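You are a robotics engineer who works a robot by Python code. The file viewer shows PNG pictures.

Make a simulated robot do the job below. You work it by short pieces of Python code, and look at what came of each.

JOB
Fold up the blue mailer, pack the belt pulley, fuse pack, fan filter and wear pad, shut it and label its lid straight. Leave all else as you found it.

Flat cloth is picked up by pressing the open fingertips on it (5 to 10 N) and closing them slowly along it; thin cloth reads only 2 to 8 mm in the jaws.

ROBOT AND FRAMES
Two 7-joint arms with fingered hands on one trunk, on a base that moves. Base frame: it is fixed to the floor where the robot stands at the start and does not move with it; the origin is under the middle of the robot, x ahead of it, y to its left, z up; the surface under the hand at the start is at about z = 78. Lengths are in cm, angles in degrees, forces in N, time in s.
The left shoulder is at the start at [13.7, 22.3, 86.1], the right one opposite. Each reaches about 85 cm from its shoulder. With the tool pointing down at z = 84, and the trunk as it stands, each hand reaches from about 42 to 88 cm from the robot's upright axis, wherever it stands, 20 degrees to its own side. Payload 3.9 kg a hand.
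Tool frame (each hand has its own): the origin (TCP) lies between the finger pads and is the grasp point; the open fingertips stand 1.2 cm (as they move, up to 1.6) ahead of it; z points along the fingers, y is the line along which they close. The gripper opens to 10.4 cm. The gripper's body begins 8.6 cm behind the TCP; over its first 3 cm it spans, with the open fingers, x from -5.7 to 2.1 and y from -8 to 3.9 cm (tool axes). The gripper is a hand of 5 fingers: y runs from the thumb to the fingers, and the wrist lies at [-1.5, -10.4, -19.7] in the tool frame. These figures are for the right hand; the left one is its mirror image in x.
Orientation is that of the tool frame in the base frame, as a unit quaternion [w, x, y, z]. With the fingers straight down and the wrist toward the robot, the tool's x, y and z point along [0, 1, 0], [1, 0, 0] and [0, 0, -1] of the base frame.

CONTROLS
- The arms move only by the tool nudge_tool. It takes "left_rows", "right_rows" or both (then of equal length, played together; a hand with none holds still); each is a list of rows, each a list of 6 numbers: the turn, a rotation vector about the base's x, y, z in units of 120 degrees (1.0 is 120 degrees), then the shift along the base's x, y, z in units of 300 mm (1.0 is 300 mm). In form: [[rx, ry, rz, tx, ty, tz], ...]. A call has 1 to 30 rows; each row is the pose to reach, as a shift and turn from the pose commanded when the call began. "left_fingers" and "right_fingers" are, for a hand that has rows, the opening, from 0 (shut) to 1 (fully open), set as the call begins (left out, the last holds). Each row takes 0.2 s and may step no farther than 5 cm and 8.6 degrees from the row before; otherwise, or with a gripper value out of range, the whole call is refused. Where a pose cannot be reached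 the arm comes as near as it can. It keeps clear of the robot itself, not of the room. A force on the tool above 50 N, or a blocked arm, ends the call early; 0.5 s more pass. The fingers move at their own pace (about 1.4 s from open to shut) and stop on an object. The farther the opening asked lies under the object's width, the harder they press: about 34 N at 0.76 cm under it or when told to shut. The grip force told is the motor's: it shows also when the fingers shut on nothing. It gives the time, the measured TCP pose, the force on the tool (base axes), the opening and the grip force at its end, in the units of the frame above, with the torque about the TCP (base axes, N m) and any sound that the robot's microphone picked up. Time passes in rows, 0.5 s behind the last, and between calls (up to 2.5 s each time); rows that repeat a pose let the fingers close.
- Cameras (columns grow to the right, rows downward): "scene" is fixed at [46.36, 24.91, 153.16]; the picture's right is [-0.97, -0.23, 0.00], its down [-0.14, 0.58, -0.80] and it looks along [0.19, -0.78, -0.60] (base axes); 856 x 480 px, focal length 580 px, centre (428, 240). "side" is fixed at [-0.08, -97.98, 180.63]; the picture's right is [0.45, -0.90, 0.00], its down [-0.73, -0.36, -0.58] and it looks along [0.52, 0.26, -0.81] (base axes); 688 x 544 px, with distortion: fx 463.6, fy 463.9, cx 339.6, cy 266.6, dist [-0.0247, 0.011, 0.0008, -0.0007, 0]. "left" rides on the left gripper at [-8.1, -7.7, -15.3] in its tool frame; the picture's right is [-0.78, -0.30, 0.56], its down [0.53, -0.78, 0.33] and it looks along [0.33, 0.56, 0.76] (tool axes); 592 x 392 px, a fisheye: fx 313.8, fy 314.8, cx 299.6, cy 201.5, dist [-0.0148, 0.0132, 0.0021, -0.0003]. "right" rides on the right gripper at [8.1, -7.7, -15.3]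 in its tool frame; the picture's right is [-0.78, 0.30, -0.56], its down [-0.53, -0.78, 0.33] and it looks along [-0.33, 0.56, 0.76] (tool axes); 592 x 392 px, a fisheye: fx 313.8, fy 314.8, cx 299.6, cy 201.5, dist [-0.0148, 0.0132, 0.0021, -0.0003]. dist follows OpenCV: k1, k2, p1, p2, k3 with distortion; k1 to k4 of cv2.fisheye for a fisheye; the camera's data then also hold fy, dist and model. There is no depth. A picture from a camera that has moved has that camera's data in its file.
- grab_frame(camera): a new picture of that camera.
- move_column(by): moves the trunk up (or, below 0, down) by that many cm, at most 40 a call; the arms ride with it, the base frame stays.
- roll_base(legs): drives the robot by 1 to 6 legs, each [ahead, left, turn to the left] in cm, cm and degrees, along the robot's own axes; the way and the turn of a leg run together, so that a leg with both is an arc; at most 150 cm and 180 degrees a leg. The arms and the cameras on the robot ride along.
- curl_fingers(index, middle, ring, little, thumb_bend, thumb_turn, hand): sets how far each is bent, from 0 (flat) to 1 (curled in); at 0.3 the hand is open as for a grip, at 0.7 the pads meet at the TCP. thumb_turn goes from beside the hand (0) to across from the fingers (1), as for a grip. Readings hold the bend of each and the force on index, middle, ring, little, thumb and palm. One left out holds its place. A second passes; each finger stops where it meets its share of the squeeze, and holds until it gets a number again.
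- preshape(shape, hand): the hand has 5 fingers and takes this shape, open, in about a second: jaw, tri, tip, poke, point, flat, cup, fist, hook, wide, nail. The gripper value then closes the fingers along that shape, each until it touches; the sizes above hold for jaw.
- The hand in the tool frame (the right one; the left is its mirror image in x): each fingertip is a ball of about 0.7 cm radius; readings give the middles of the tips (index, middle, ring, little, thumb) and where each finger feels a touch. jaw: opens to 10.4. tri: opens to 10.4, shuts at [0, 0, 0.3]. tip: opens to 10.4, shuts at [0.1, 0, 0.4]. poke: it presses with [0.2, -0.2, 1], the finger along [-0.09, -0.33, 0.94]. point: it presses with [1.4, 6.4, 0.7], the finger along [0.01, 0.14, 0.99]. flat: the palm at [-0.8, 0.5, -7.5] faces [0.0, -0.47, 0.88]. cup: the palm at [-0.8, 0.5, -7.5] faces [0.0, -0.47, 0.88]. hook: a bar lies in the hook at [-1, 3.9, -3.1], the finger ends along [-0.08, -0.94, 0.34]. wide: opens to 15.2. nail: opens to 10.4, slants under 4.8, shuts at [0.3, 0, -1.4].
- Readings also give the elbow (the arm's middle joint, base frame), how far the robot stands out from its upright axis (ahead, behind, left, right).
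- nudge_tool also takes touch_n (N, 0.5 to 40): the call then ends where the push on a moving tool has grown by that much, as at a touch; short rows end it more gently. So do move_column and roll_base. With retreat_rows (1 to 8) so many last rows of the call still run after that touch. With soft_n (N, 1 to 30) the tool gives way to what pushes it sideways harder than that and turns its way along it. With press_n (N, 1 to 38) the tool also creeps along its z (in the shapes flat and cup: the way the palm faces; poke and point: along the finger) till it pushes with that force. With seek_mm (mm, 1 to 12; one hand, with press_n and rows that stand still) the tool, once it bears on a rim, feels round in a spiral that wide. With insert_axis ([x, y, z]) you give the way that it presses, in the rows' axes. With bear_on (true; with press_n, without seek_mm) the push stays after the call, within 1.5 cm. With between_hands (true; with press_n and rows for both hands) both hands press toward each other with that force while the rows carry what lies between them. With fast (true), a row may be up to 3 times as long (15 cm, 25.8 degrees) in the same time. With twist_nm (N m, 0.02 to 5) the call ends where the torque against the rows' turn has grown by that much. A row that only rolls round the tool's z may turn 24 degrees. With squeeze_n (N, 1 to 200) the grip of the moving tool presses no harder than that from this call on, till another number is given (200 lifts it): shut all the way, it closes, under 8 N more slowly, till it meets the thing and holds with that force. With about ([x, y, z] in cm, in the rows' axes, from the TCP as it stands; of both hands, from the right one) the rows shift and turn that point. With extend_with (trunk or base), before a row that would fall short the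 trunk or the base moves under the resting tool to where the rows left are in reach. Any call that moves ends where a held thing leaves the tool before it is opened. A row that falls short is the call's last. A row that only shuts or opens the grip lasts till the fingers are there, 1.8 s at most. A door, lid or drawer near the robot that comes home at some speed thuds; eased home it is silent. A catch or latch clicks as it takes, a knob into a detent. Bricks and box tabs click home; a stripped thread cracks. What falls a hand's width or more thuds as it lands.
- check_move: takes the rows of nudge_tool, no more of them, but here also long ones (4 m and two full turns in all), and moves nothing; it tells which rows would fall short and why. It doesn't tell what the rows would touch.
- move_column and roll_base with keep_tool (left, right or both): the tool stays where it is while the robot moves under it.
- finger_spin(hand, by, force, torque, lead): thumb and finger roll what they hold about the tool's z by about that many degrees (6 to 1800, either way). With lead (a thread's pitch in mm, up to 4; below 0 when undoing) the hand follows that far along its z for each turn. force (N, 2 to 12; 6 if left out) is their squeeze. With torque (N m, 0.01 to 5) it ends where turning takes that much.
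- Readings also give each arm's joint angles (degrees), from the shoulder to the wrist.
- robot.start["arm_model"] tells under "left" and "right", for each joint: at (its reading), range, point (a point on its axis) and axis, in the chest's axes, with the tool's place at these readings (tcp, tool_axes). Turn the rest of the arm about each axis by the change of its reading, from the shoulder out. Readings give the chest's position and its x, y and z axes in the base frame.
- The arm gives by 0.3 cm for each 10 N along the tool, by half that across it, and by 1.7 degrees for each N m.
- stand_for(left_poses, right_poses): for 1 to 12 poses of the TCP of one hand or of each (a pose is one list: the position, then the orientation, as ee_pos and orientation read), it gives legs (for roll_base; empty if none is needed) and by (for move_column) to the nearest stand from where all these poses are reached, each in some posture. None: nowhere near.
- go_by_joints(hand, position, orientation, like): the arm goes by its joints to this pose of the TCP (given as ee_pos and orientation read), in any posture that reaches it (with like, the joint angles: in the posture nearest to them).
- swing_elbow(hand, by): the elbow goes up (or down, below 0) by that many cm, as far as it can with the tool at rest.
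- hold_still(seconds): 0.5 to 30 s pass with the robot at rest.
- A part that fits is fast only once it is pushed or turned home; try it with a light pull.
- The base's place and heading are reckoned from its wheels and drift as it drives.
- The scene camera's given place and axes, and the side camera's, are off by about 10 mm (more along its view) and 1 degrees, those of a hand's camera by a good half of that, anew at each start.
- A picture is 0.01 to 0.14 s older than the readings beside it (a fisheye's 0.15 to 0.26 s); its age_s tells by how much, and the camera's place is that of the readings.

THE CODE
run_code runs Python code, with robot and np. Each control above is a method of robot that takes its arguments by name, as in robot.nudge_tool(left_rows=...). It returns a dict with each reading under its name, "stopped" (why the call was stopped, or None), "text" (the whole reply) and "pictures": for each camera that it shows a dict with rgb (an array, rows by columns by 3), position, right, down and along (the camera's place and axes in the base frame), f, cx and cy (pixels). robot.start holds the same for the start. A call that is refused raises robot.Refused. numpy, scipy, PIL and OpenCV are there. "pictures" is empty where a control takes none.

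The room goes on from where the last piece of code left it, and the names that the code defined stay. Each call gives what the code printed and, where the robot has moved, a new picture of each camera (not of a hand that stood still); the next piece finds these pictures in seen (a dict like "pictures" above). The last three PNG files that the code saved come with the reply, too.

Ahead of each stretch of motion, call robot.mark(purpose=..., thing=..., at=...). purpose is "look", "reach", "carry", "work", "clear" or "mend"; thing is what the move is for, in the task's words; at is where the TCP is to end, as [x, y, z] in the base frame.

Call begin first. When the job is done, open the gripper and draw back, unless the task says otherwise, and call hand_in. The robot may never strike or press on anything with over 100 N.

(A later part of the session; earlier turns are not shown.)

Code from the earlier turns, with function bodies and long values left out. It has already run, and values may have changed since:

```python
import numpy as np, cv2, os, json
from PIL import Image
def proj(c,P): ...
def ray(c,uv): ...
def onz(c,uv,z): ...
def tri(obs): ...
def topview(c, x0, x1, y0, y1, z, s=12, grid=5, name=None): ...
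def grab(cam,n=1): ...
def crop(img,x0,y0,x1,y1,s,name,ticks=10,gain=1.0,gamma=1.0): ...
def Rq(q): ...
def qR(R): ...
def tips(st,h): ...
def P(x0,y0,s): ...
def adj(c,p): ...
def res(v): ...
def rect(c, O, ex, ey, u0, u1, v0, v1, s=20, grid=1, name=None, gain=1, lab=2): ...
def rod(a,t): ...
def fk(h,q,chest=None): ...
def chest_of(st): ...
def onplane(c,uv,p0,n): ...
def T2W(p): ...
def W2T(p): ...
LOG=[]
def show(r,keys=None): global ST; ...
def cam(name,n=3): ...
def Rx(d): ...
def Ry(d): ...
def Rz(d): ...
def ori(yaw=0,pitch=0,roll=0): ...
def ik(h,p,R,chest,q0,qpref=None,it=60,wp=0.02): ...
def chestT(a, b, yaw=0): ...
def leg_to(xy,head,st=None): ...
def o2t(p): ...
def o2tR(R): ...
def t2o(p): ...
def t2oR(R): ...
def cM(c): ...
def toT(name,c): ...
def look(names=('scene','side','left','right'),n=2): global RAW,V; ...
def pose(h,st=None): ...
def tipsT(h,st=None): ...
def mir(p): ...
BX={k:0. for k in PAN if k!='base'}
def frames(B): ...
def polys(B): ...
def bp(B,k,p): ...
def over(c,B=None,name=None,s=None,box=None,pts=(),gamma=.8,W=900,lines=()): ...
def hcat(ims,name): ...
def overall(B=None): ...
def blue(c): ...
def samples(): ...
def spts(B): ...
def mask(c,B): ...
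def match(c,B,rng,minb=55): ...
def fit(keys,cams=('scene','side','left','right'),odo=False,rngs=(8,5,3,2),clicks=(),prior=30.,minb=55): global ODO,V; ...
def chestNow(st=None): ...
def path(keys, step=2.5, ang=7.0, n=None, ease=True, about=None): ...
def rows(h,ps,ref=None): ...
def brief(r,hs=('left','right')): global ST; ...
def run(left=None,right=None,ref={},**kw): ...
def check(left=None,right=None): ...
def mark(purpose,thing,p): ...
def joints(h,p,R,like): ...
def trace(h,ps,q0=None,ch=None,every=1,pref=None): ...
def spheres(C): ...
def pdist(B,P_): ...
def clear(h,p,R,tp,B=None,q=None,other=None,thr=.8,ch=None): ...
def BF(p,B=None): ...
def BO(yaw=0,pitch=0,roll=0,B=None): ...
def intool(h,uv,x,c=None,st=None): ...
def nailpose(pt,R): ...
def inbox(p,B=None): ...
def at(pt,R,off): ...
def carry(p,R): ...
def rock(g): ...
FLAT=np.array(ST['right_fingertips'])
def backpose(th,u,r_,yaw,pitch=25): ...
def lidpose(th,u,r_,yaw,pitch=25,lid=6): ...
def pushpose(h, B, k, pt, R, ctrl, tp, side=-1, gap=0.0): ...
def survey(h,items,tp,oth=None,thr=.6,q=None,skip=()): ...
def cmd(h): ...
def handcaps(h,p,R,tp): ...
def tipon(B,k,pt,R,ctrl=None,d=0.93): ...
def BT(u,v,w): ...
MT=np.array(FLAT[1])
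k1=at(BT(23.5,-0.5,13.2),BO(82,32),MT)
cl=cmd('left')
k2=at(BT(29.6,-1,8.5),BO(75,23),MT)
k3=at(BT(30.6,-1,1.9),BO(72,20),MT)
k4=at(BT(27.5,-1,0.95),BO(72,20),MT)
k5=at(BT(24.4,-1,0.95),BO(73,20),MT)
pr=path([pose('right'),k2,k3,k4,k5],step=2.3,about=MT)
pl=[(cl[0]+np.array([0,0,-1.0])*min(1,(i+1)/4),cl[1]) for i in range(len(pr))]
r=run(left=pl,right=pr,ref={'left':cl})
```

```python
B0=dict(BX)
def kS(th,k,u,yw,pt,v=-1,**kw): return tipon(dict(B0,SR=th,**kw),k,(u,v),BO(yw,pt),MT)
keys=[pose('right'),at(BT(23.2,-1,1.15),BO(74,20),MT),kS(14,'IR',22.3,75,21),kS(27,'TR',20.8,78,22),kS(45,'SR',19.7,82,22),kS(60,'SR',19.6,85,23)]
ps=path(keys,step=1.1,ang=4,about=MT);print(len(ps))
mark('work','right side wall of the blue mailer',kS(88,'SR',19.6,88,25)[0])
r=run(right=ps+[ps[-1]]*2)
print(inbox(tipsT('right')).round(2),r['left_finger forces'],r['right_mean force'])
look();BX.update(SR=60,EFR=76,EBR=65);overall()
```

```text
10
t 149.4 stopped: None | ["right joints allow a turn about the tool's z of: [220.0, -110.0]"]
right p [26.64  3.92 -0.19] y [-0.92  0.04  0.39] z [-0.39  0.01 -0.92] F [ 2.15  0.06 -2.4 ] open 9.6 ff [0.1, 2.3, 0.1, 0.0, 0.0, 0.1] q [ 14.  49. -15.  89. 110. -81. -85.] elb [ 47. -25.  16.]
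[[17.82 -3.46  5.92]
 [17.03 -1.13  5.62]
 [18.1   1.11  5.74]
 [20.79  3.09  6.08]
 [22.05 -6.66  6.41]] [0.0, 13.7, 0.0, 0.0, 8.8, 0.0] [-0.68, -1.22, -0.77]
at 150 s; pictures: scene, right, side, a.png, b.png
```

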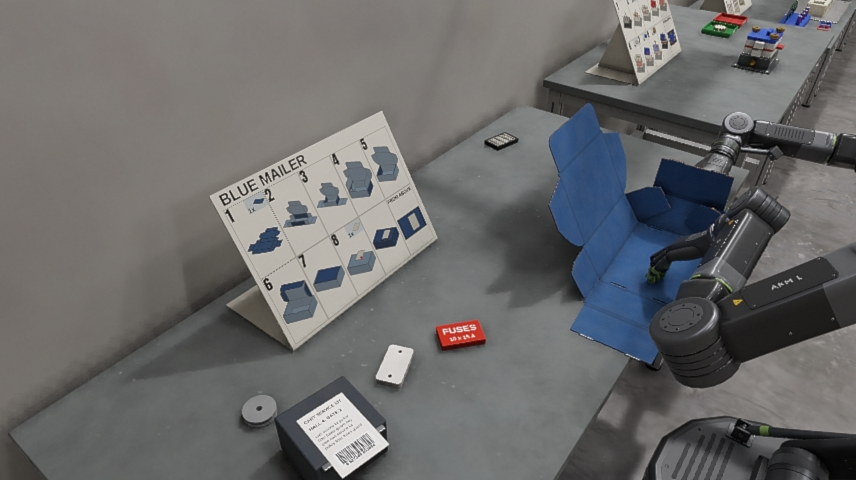

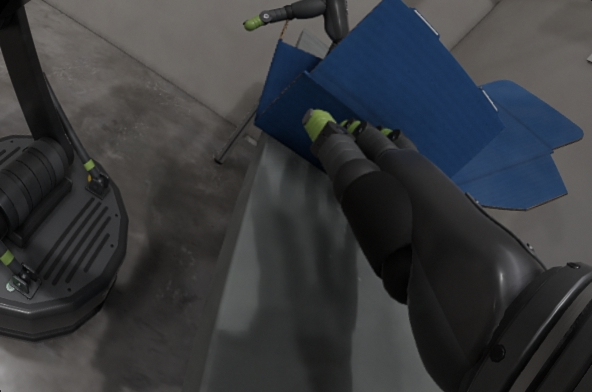

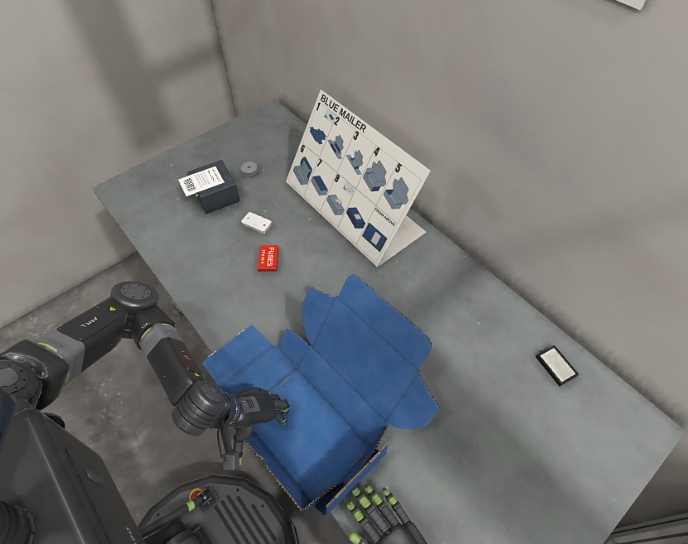

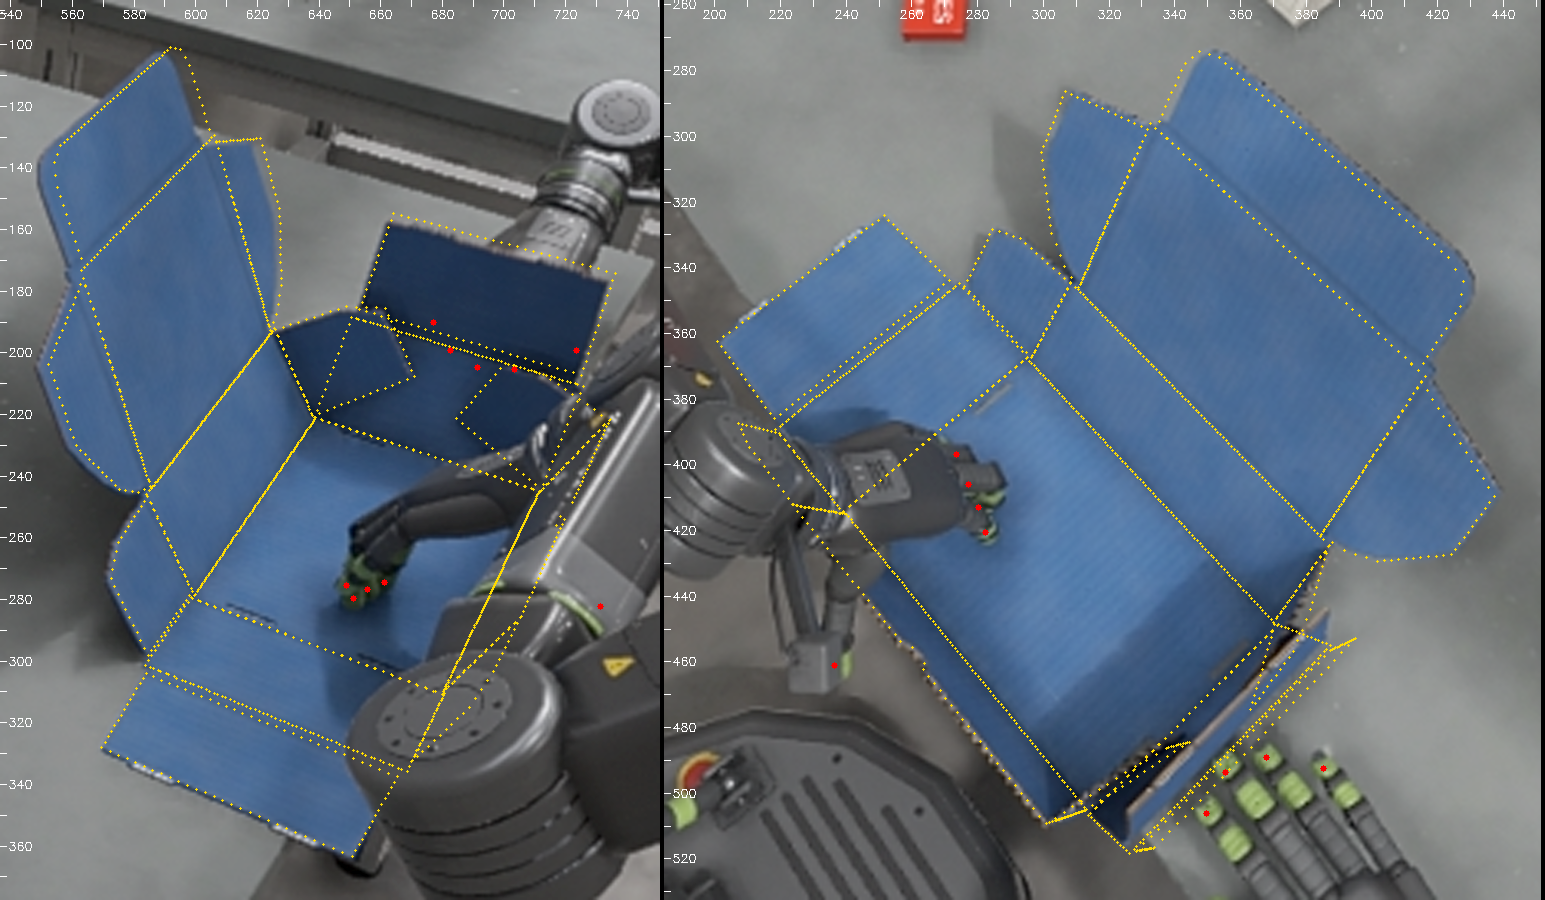

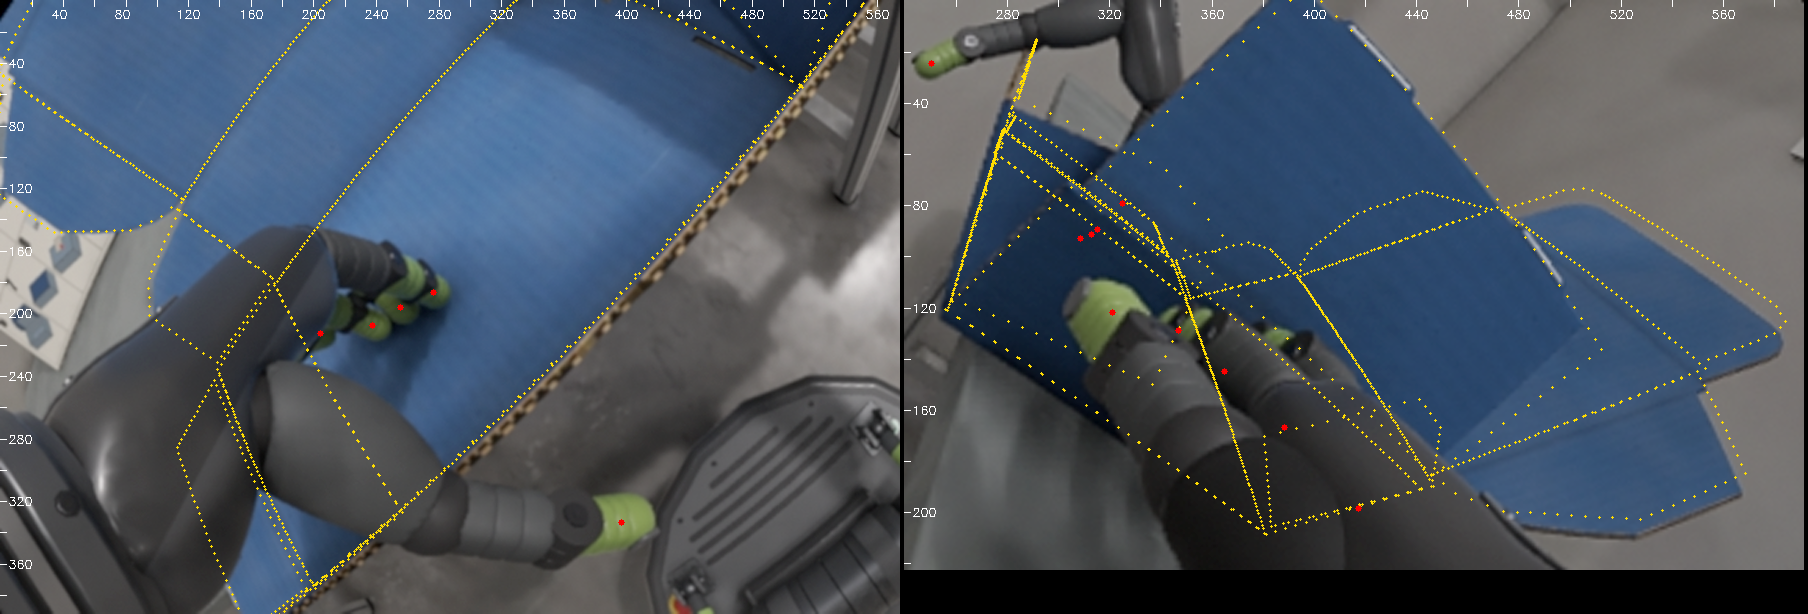

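```python
BX.update(SR=63,B=51)
fit(['a','b','yaw','F','SR','TR','B','LID'],rngs=(5,3,2))
sh=[(l.get('time_s'),l.get('left_shape')) for l in LOG]
print([x for i,x in enumerate(sh) if i==0 or x[1]!=sh[i-1][1]])
print(ST['left_fingertips'],ST['left_touch'],ST['left_bend'])
print([(j['range']) for j in robot.start['arm_model']['left']['joints']] if 'joints' in robot.start['arm_model']['left'] else robot.start['arm_model']['left'])
cl=cmd('left');pl_,Rl=pose('left');print(cl[0],pl_)
LM=np.array(ST['left_fingertips'][1])
for dp in (-5,-8):
    Rn=Rz(-11)@Rx(dp)@Rz(11)@Rl
    k=at(pl_+Rl@LM,Rn,LM);trace('left',[k]);print(robot.check_move(left_rows=rows('left',[k]))['text'][:120])
```

```text
{'a': (0.78, 0.0), 'b': (5.42, 0.0), 'yaw': (2.88, 0.1), 'F': (72.85, 0.4), 'SR': (63.76, 0.4), 'TR': (10.26, 0.7), 'B': (51.8, 0.5), 'LID': (9.71, 0.7)} ODO [-0.5  0.   0. ] {'scene': 151, 'side': 279, 'left': 107, 'right': 174} med 0.48
[(3.6, 'jaw'), (115.5, 'fingers')]
[[-0.59, 5.64, 0.36], [1.07, 5.87, 0.12], [2.78, 5.92, -0.02], [4.32, 5.67, -1.94], [-4.56, -6.34, -0.98]] [None, [0.89, 6.07, 0.95], None, None, [-1.54, -4.17, -4.75]] [0.33, 0.31, 0.3, 0.3, 0.38, 0.8]
{'at': [151.88, 13.59, -64.24, 97.3, 91.12, -115.27, 83.51], 'range': [[-66.0, 170.0], [-23.0, 147.0], [-147.0, 147.0], [2.0, 144.0], [-164.0, 164.0], [-115.0, 115.0], [-172.0, 172.0]], 'point': [[3.78, 15.52, -0.04], [3.79, 22.47, -0.05], [8.27, 24.79, 8.38], [18.16, 28.45, 28.84], [15.7, 20.02, 33.35], [8.69, 1.56, 39.11], [13.64, 1.55, 36.72]], 'axis': [[-0.0009, -1.0, 0.0017], [-0.8831, 0.0016, 0.4691], [-0.4562, -0.2361, -0.858], [0.8429, -0.4237, -0.3316], [0.3409, 0.8974, -0.28], [-0.4326, -0.1147, -0.8943], [-0.9003, 0.0022, 0.4353]], 'slides': [False, False, False, False, False, False, False], 'tcp': [26.99, 0.01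, 26.35], 'tool_axes': [[0.0012, 1.0, -0.0025], [0.8894, 0.0001, 0.4571], [0.4571, -0.0028, -0.8894]]}
[-5.58 -2.22  1.05] [-5.49 -1.97  2.06]
0 [ 56.  32. -80. 129.  36. -96.  77.] 0.0 0.0 elb [-38.  -8.  19.] wr [-8. -7. 24.]
every row is in reach
left fingertips at the last pose, as now bent (base frame): [[20.6, -73.1, 78.0], [21.7, -71.8, 78
0 [ 57.  31. -79. 127.  41. -97.  76.] 0.0 0.0 elb [-38.  -7.  20.] wr [-8. -6. 25.]
every row is in reach
left fingertips at the last pose, as now bent (base frame): [[20.6, -73.1, 78.0], [21.7, -71.8, 78
at 150 s; pictures: scene, side
```

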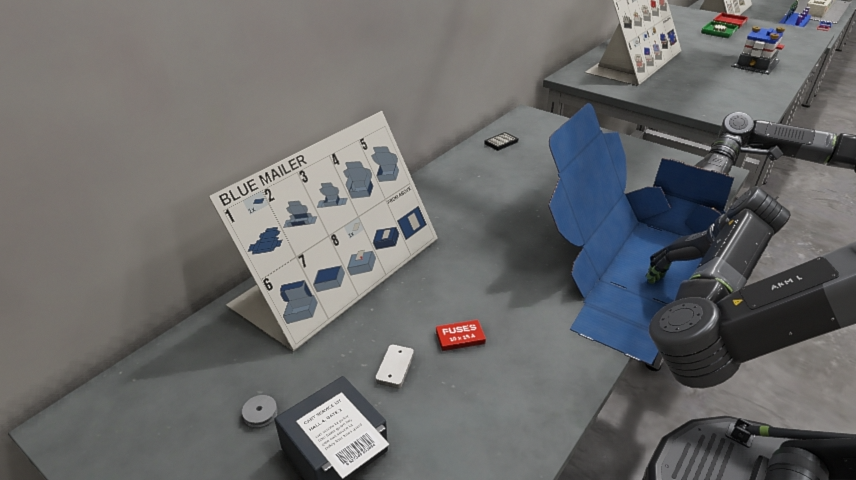

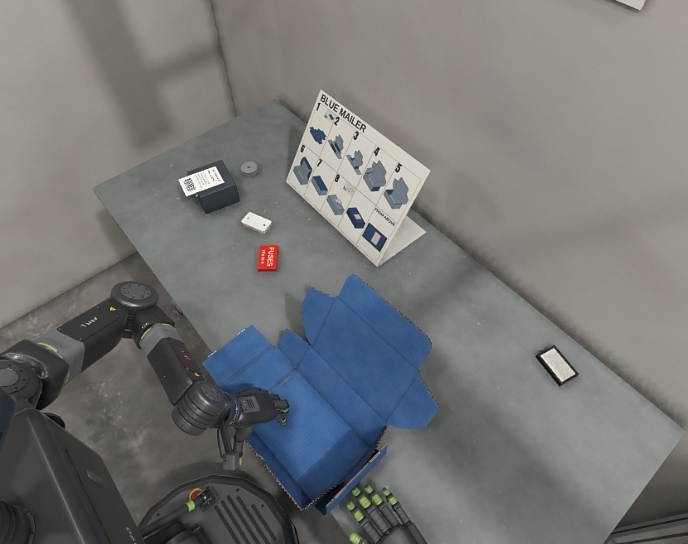

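```python
cl=cmd('left');LM=np.array(ST['left_fingertips'][1])
keys=[pose('right'),kS(76,'SR',19.7,87,24),at(BT(13.7,-1.2,8.6),BO(88,26),MT),at(BT(12.4,-1.2,11.7),BO(88,28),MT)]
pr=path(keys,step=1.1,ang=4,about=MT);n=len(pr);print(n)
kl=at(cl[0]+cl[1]@LM+np.array([0,.1,0]),Rz(-11)@Rx(-5)@Rz(11)@cl[1],LM)
pl=path([cl,kl],n=n,about=LM)
r=run(left=pl+[pl[-1]],right=pr+[pr[-1]],ref={'left':cl})
print(inbox(tipsT('right')).round(2),r['left_finger forces'],r['left_bend'],r['left_fingertips'][4])
look();BX.update(SR=78,TR=24,IR=22,EFR=86,EBR=86,F=77);overall()
```

```text
9
t 152.5 stopped: stopped in row 10 (left hand): the held thing left the tool; the commanded pose is now the measured one | ["left joints allow a turn about the tool's z of: [240.0, -90.0]", "right joints allow a turn about the tool's z of: [210.0, -120.0]", 'stopped in row 10 (left hand): the held thing left the tool; the commanded pose is now the measured one']
left p [-5.26 -1.57  2.5 ] y [ 0.19  0.96 -0.22] z [-0.05 -0.22 -0.98] F [-0.8  -0.67  3.4 ] open 11.18 ff [0.0, 4.6, 0.0, 0.0, 0.5, 0.0] q [ 53.  31. -78. 130.  33. -98.  76.] elb [-38.  -8.  18.]
right p [21.52  3.89  4.99] y [-0.88 -0.02  0.48] z [-0.48 -0.01 -0.88] F [ 0.67 -0.04  0.1 ] open 9.6 ff [0.0, 0.8, 0.0, 0.1, 0.0, 0.0] q [ 17.  47. -15.  97. 113. -81. -78.] elb [ 46. -24.  15.]
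[[13.35 -3.6  11.78]
 [12.3  -1.24 12.35]
 [13.35  0.97 11.65]
 [15.95  3.1  11.78]
 [17.78 -6.56 11.83]] [0.0, 4.6, 0.0, 0.0, 0.5, 0.0] [0.33, 0.3, 0.3, 0.3, 0.37, 0.79] [-4.78, -6.28, -1.15]
at 153 s; pictures: scene, right, left, side, a.png, b.png
```

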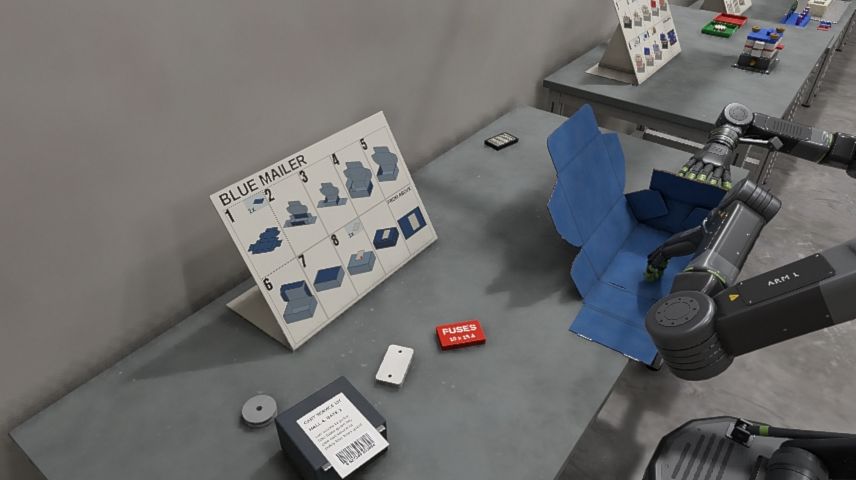

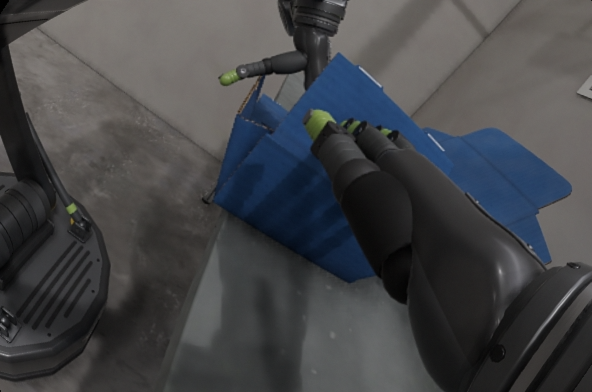

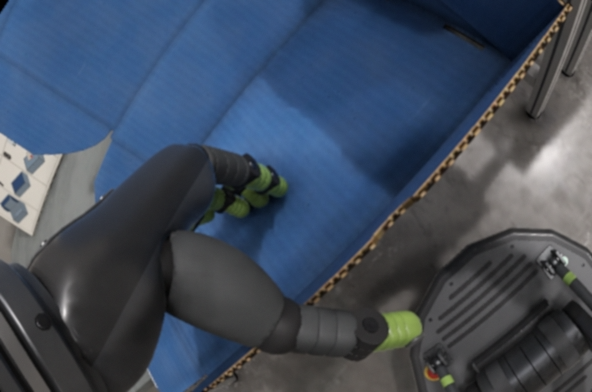

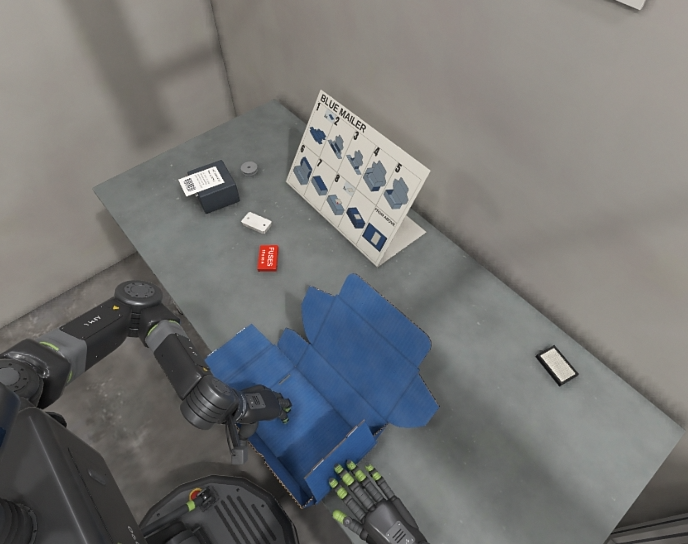

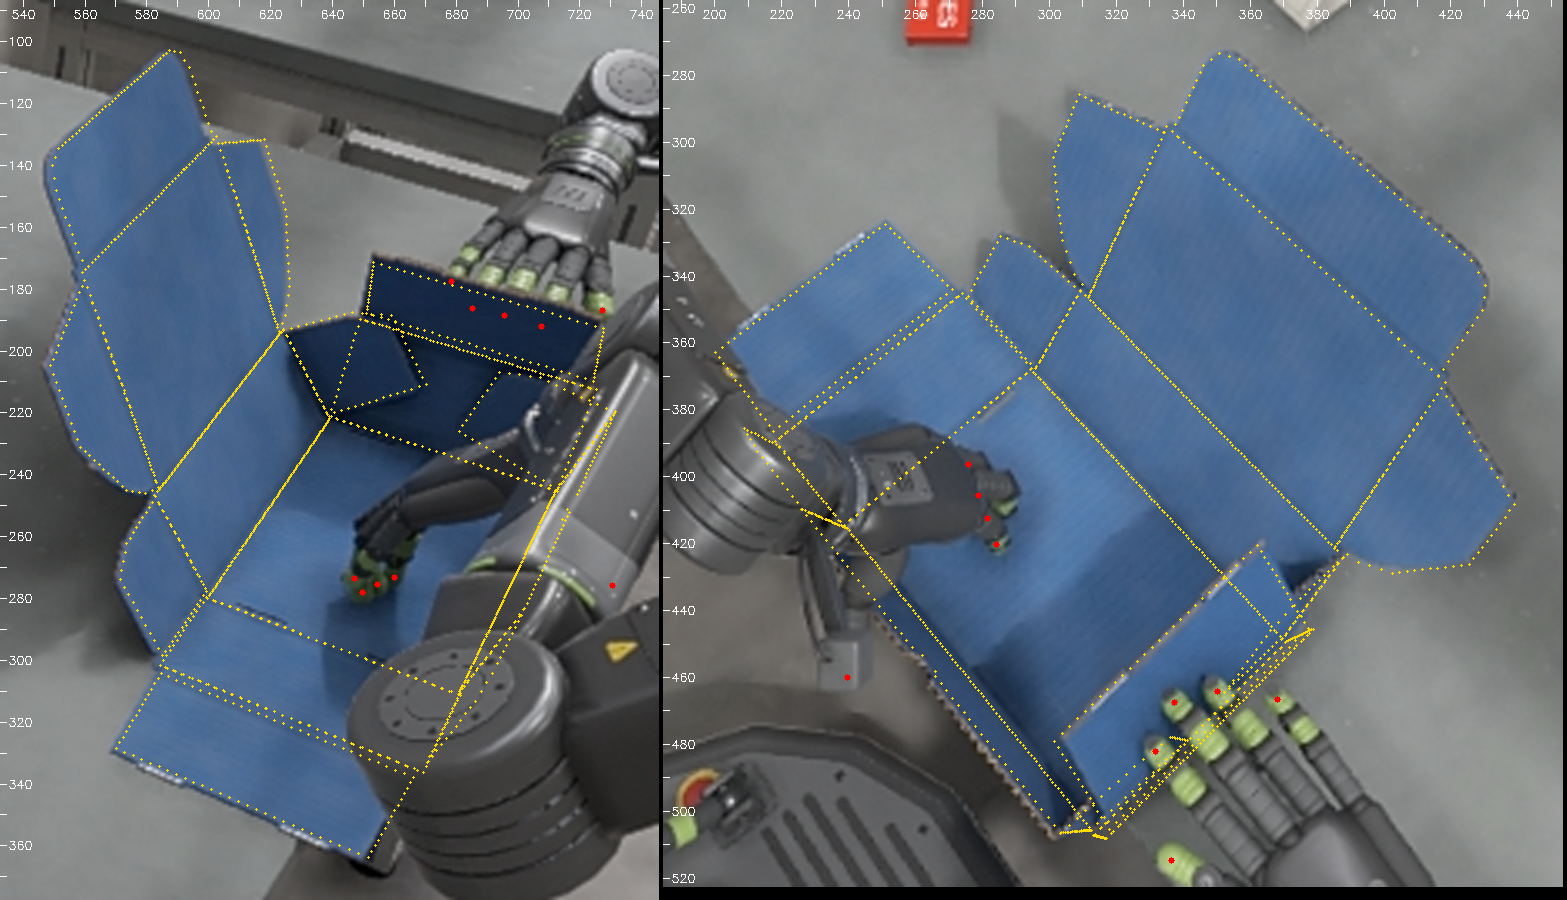

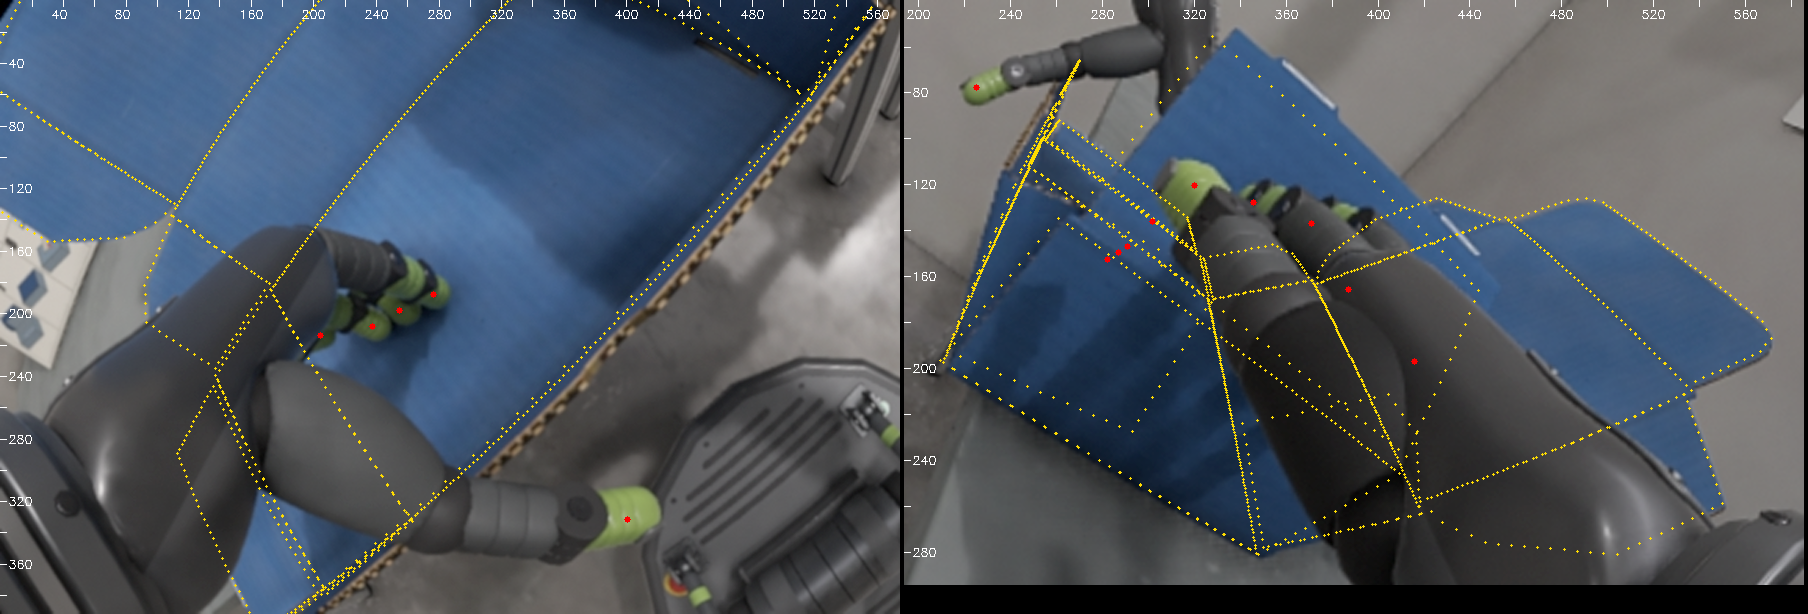

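```python
BX.update(SR=78,TR=21,IR=20,F=73,B=50.5)
fit(['a','b','yaw','F','SR','TR','B','LID'],rngs=(4,3,2))
def zoom(k,x0,y0,x1,y1,s=8,g=.6,B=None,dots=True):
    im=np.clip((RAW[k]['rgb'][y0:y1,x0:x1]/255.)**g*255,0,255).astype(np.uint8)
    im=np.array(Image.fromarray(im).resize(((x1-x0)*s,(y1-y0)*s),Image.BICUBIC))
    if dots:
        P_,_=spts(B or BX);uv=proj(V[k],P_)
        for u,v in uv:
            if x0<=u<x1 and y0<=v<y1: cv2.circle(im,(int((u-x0+.5)*s),int((v-y0+.5)*s)),1,(255,220,0),-1)
    return im
def sv(ims,name):
    H=max(i.shape[0] for i in ims);Image.fromarray(np.hstack([np.pad(i,((0,H-i.shape[0]),(0,4),(0,0))) for i in ims])).save(name)
sv([zoom('scene',610,160,740,260,7),zoom('side',290,400,400,520,7)],'a.png')
for k,p in [('EBR',(19.8,14.1)),('EBR',(17.4,15.3)),('EFR',(19.8,-14.1)),('EFR',(17.4,-15.3)),('SR',(20.4,0)),('IR',(21.1,0)),('IR',(28.7,7.45))]: print(k,p,inbox(bp(BX,k,p)).round(2))
```

```text
{'a': (0.59, 0.0), 'b': (5.53, 0.0), 'yaw': (2.82, 0.1), 'F': (73.73, 0.3), 'SR': (81.24, 0.4), 'TR': (17.64, 0.8), 'B': (51.64, 0.5), 'LID': (9.57, 0.7)} ODO [-0.5  0.   0. ] {'scene': 144, 'side': 263, 'left': 60, 'right': 134} med 0.4
EBR (19.8, 14.1) [12.78  5.88  9.61]
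EBR (17.4, 15.3) [12.61  8.5   9.06]
EFR (19.8, -14.1) [12.78 -2.48  8.12]
EFR (17.4, -15.3) [12.61 -5.11  8.6 ]
SR (20.4, 0) [13.75  0.    7.91]
IR (21.1, 0) [13.64  0.    8.6 ]
IR (28.7, 7.45) [ 9.97  7.45 15.25]
at 153 s; pictures: a.png
```

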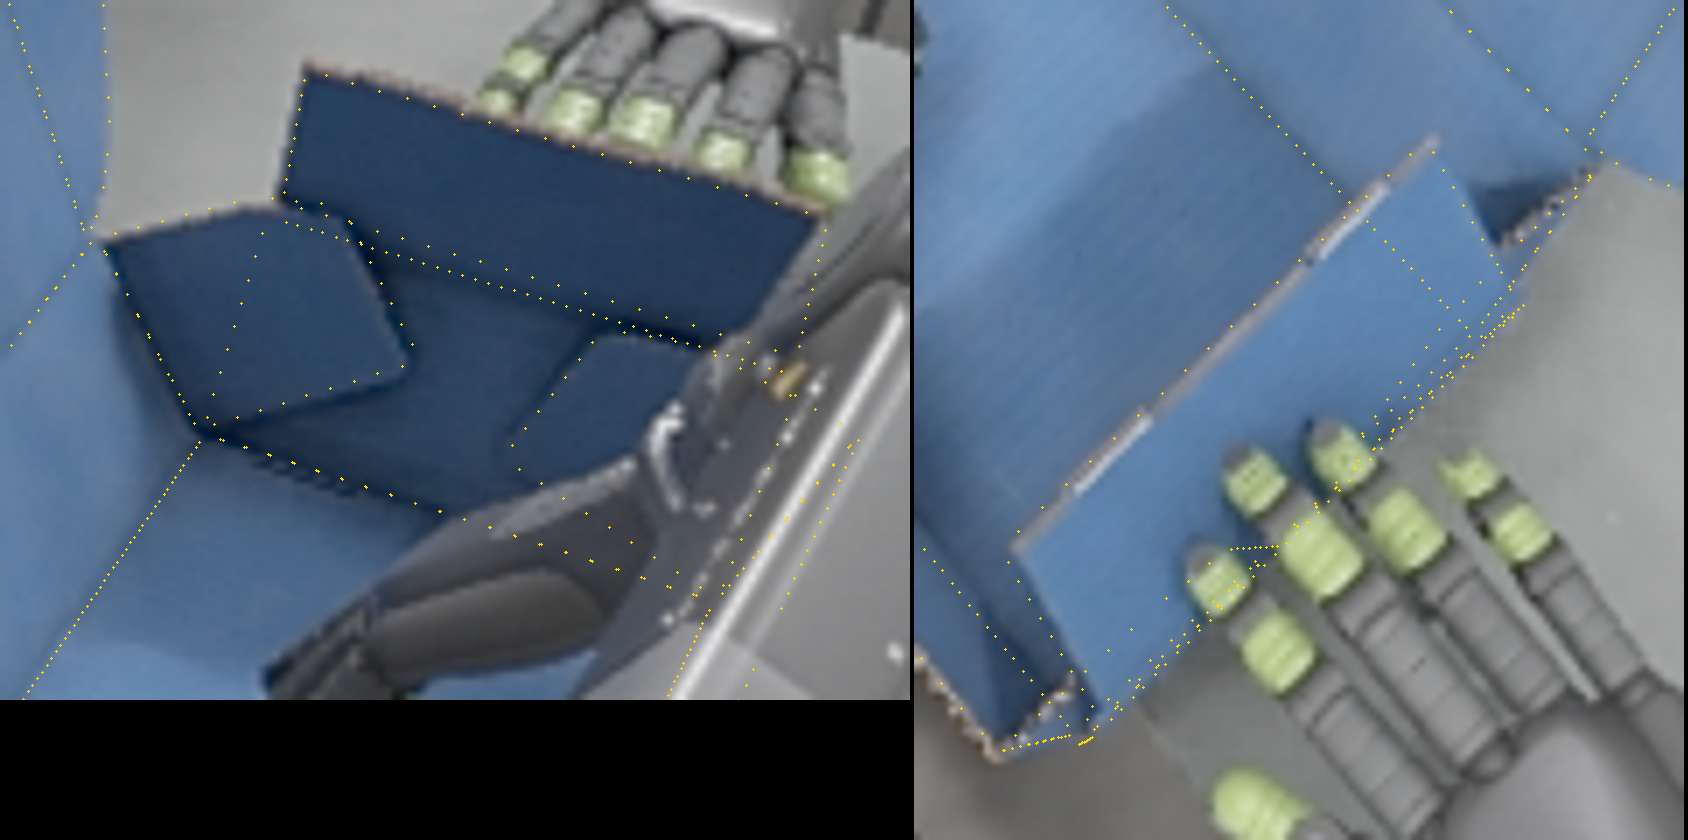

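```python
mark('work','front wall of the blue mailer',pose('left')[0])
r=robot.curl_fingers(thumb_bend=0.5,thumb_turn=1.0,hand='left');brief(r,['left']);print(r['left_bend'],r['left_fingertips'][4])
mark('work','right side wall of the blue mailer',BT(12.2,-1.5,4))
r=robot.preshape(shape='jaw',hand='right');brief(r);print(r['left_bend'],r['left_fingertips'][4],r['right_fingertips'])
print(inbox(tipsT('right')).round(2))
look();BX.update(SR=72,TR=13,IR=12,F=87);fit(['a','b','yaw','F','SR','TR','B','LID'],rngs=(6,4,3,2));overall()
```

```text
t 153.7 stopped: None | []
left p [-5.26 -1.61  2.51] y [ 0.19  0.96 -0.22] z [-0.05 -0.22 -0.97] F [-0.84 -0.58  4.6 ] open 6.95 ff [0.0, 4.9, 0.0, 0.0, 0.8, 0.1] q [ 53.  31. -78. 130.  33. -98.  76.] elb [-37.  -8.  18.]
[0.33, 0.3, 0.3, 0.3, 0.5, 1.0] [1.31, -2.53, -0.28]
t 154.7 stopped: None | []
left p [-5.2  -1.67  2.47] y [ 0.19  0.96 -0.23] z [-0.05 -0.22 -0.97] F [ 0.21 -1.    5.2 ] open 8.27 ff [0.0, 2.4, 0.0, 0.0, 2.6, 0.0] q [ 53.  31. -78. 130.  33. -98.  76.] elb [-37.  -8.  18.]
right p [21.62  3.71  5.27] y [-0.88 -0.02  0.48] z [-0.48 -0.   -0.88] F [2.09 0.46 6.7 ] open 9.91 ff [0.0, 12.9, 0.0, 0.1, 0.0, 0.1] q [ 17.  47. -14.  96. 113. -81. -79.] elb [ 46. -24.  15.]
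[0.33, 0.3, 0.3, 0.3, 0.36, 0.89] [-2.15, -4.01, 0.4] [[0.65, 5.82, 0.29], [-1.07, 7.18, 0.12], [-2.81, 6.47, -0.21], [-4.34, 6.03, -2.04], [0.82, -5.31, 0.35]]
[[15.67 -3.37  7.82]
 [14.61 -1.62  8.64]
 [15.45  0.1   8.6 ]
 [16.77  1.58 10.  ]
 [25.37 -3.8   2.39]]
{'a': (0.22, 0.0), 'b': (5.82, 0.0), 'yaw': (1.22, 0.1), 'F': (83.83, 0.4), 'SR': (65.32, 0.4), 'TR': (39.06, 0.6), 'B': (51.54, 0.5), 'LID': (9.53, 0.7)} ODO [-0.5  0.   0. ] {'scene': 145, 'side': 268, 'left': 101, 'right': 155} med 0.29
at 156 s; pictures: scene, right, left, side, a.png, b.png
```

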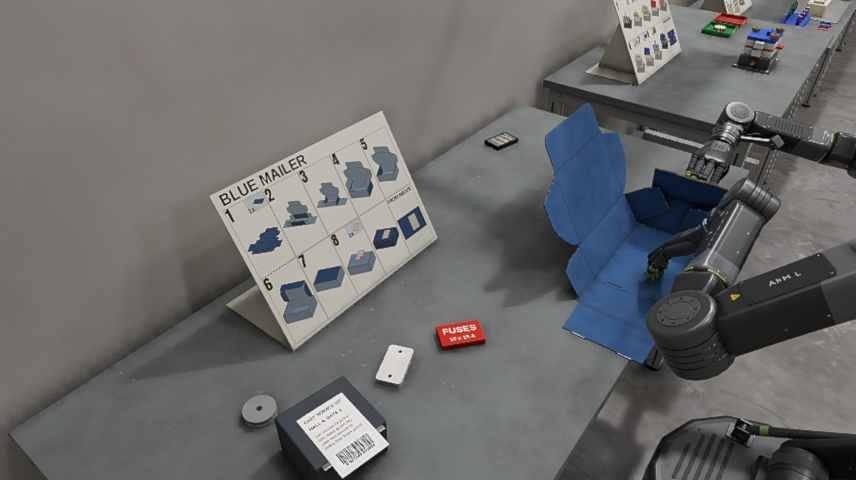

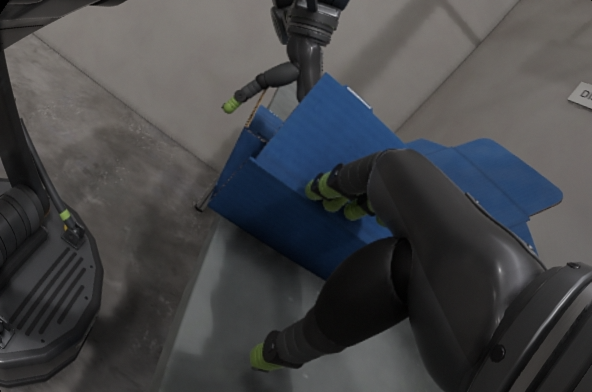

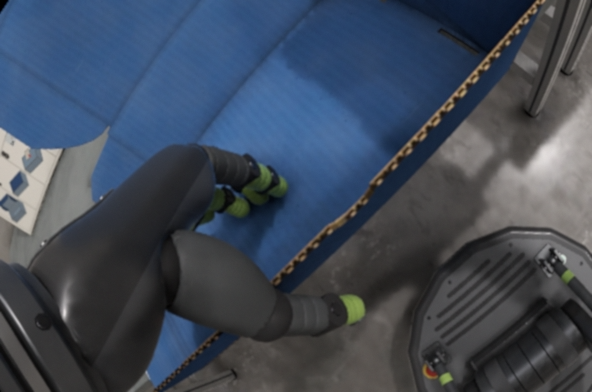

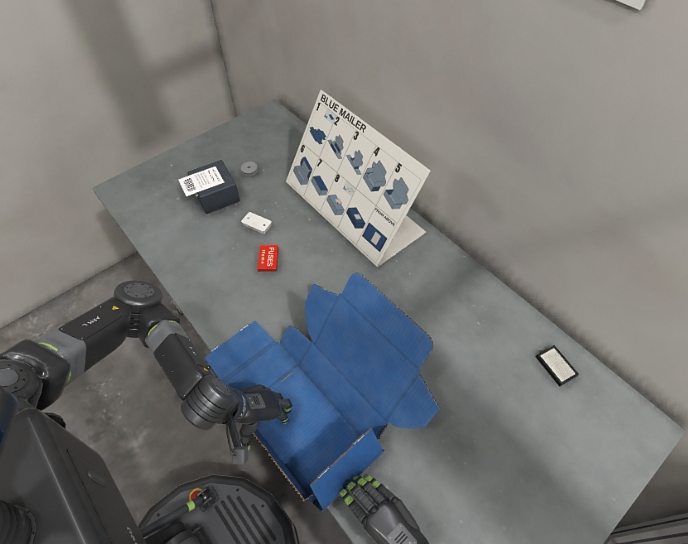

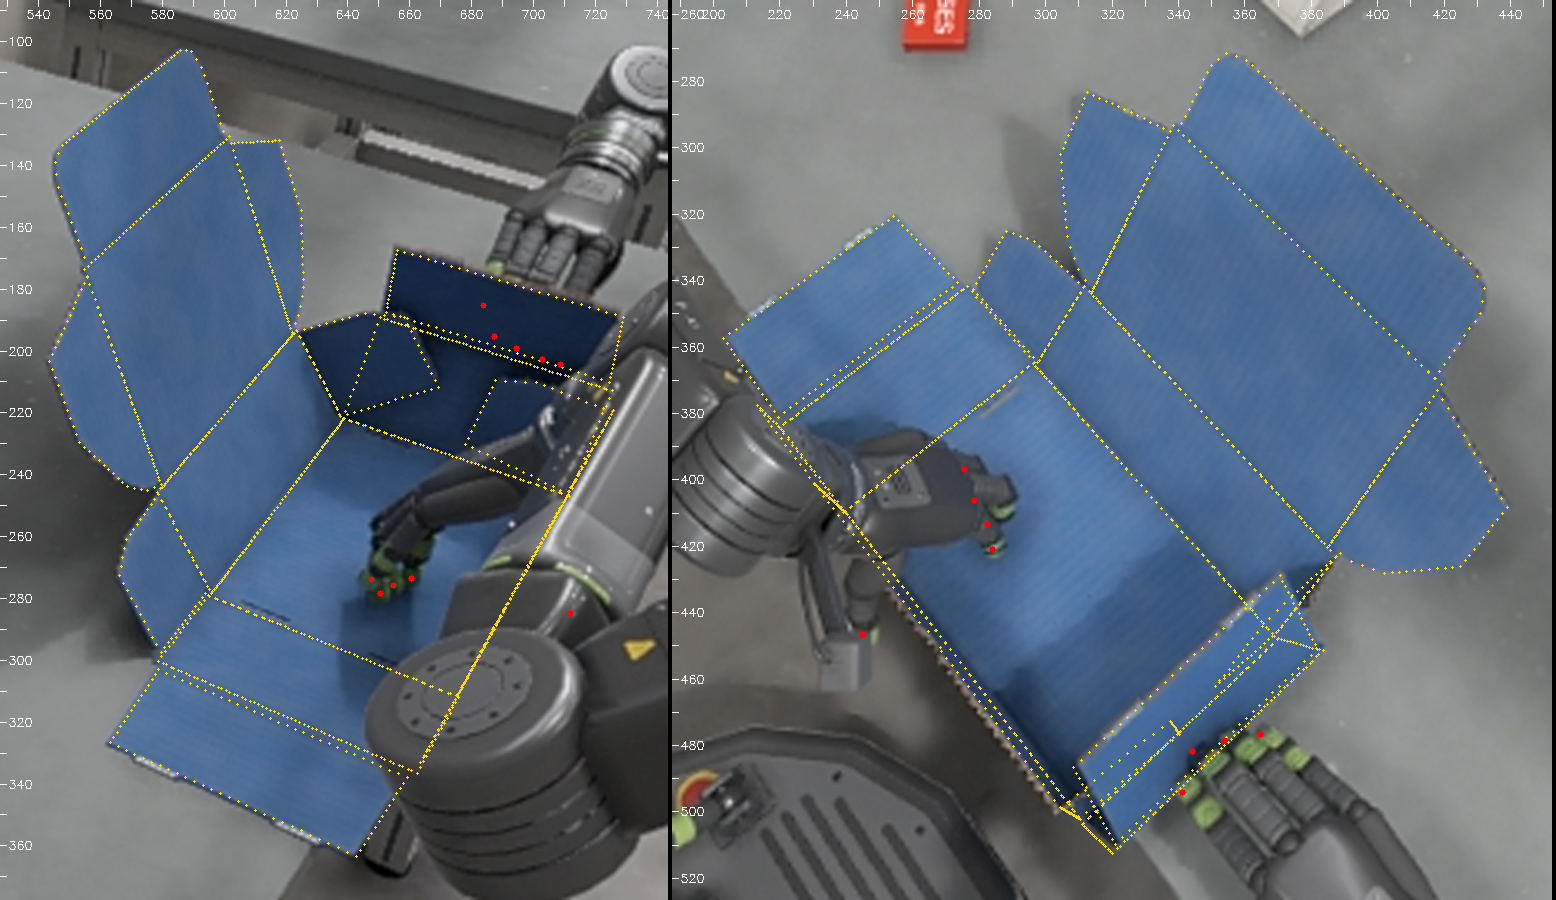

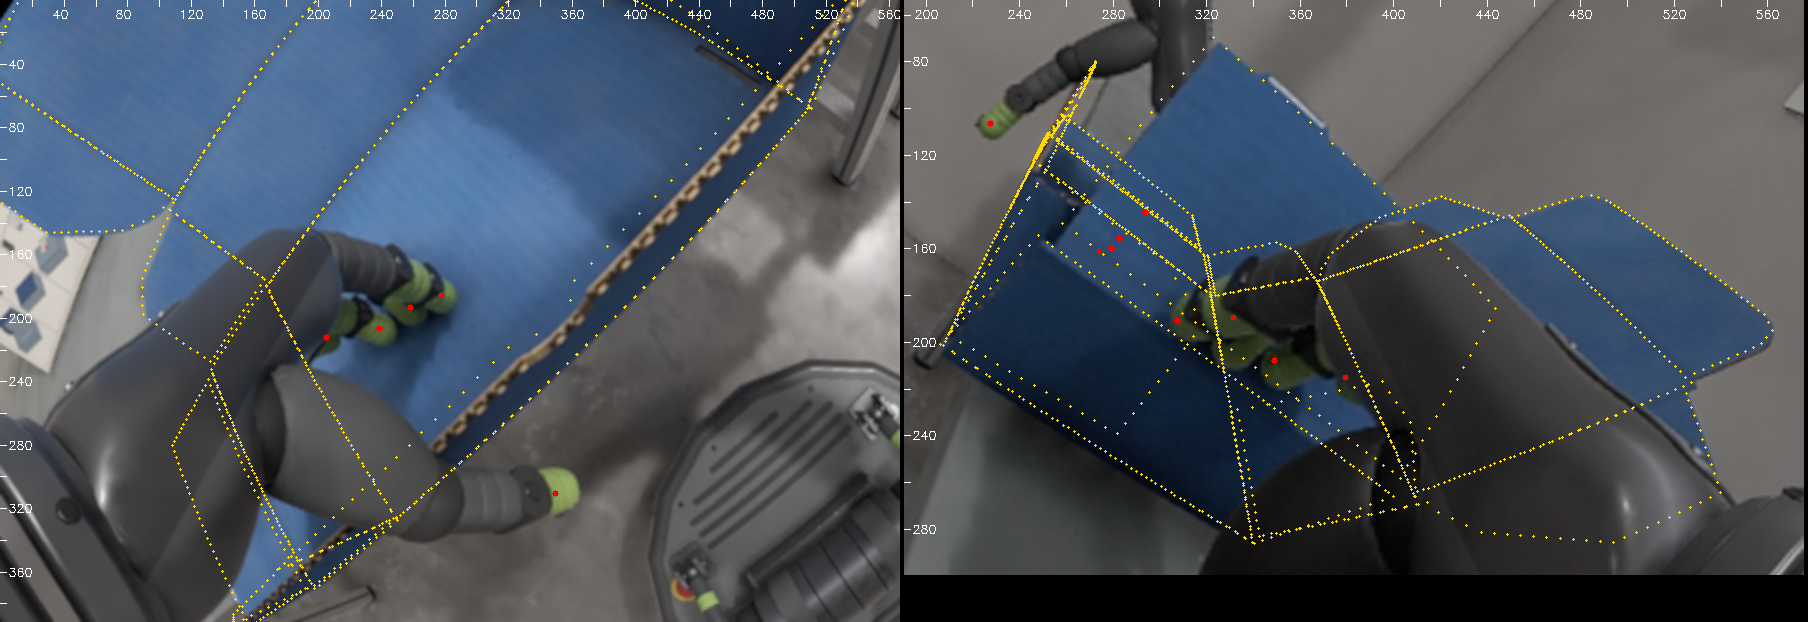

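```python
r=robot.hold_still(seconds=0.5);brief(r)
for h in('left','right'): print(h,r[h+'_bend'],r[h+'_fingertips'],r.get(h+'_touch'),r[h+'_mean force'],inbox(tipsT(h)).round(2),cmd(h)[0],sep='\n')
for k,p in [('SR',(20.4,0)),('IR',(21.1,0)),('IR',(28.7,7.45))]: print(k,p,inbox(bp(BX,k,p)).round(2))
p,R=pose('right')
for t in r.get('right_touch',[]):
    if t: print('touch',inbox(p+R@np.array(t)).round(2))
```

```text
t 156.5 stopped: None | []
left p [-5.25 -1.55  2.48] y [ 0.19  0.96 -0.23] z [-0.05 -0.22 -0.97] F [-0.39 -0.6   5.1 ] open 8.61 ff [0.1, 2.5, 0.0, 0.0, 2.5, 0.0] q [ 53.  31. -78. 130.  33. -98.  76.] elb [-38.  -8.  18.]
right p [21.6  3.8  5.8] y [-0.86 -0.02  0.51] z [-0.51  0.01 -0.86] F [ 5.74 -0.69 14.5 ] open 9.87 ff [1.0, 21.9, 0.1, 0.1, 0.0, 0.0] q [ 16.  47. -14.  96. 114. -81. -79.] elb [ 46. -24.  15.]
left
[0.33, 0.3, 0.3, 0.3, 0.35, 0.88]
[[-0.59, 5.64, 0.36], [0.89, 6.0, 0.18], [2.78, 5.92, -0.02], [4.32, 5.67, -1.94], [-2.9, -4.27, 0.13]]
[None, [1.03, 6.34, 0.97], None, None, [-0.88, -2.98, -4.69]]
[0.18, 0.89, 4.24]
[[ -3.91  -2.09   0.86]
 [ -5.27  -1.4    0.95]
 [ -7.12  -1.03   1.17]
 [ -8.58  -0.51   3.1 ]
 [ -3.69 -11.97   3.31]]
[-5.36 -1.71  2.34]
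right
[0.29, 0.31, 0.3, 0.31, 0.34, 0.97]
[[0.64, 6.03, 0.22], [-1.15, 5.86, 0.41], [-2.75, 5.9, 0.01], [-4.3, 5.53, -1.94], [-0.02, -6.01, 0.07]]
[[1.04, 6.66, 0.57], [-1.11, 6.03, 1.08], None, None, None]
[-2.98, -5.02, 14.76]
[[16.01 -3.15  8.64]
 [16.07 -1.35  8.43]
 [16.24  0.24  8.82]
 [17.55  1.76 10.34]
 [26.48 -2.42  2.7 ]]
[21.42  3.76  4.93]
SR (20.4, 0) [15.83  0.    7.28]
IR (21.1, 0) [15.65 -0.    7.96]
IR (28.7, 7.45) [12.28  7.45 14.77]
touch [15.29 -3.55  8.65]
touch [15.58 -1.38  7.93]
at 157 s; pictures: scene, left, side
```

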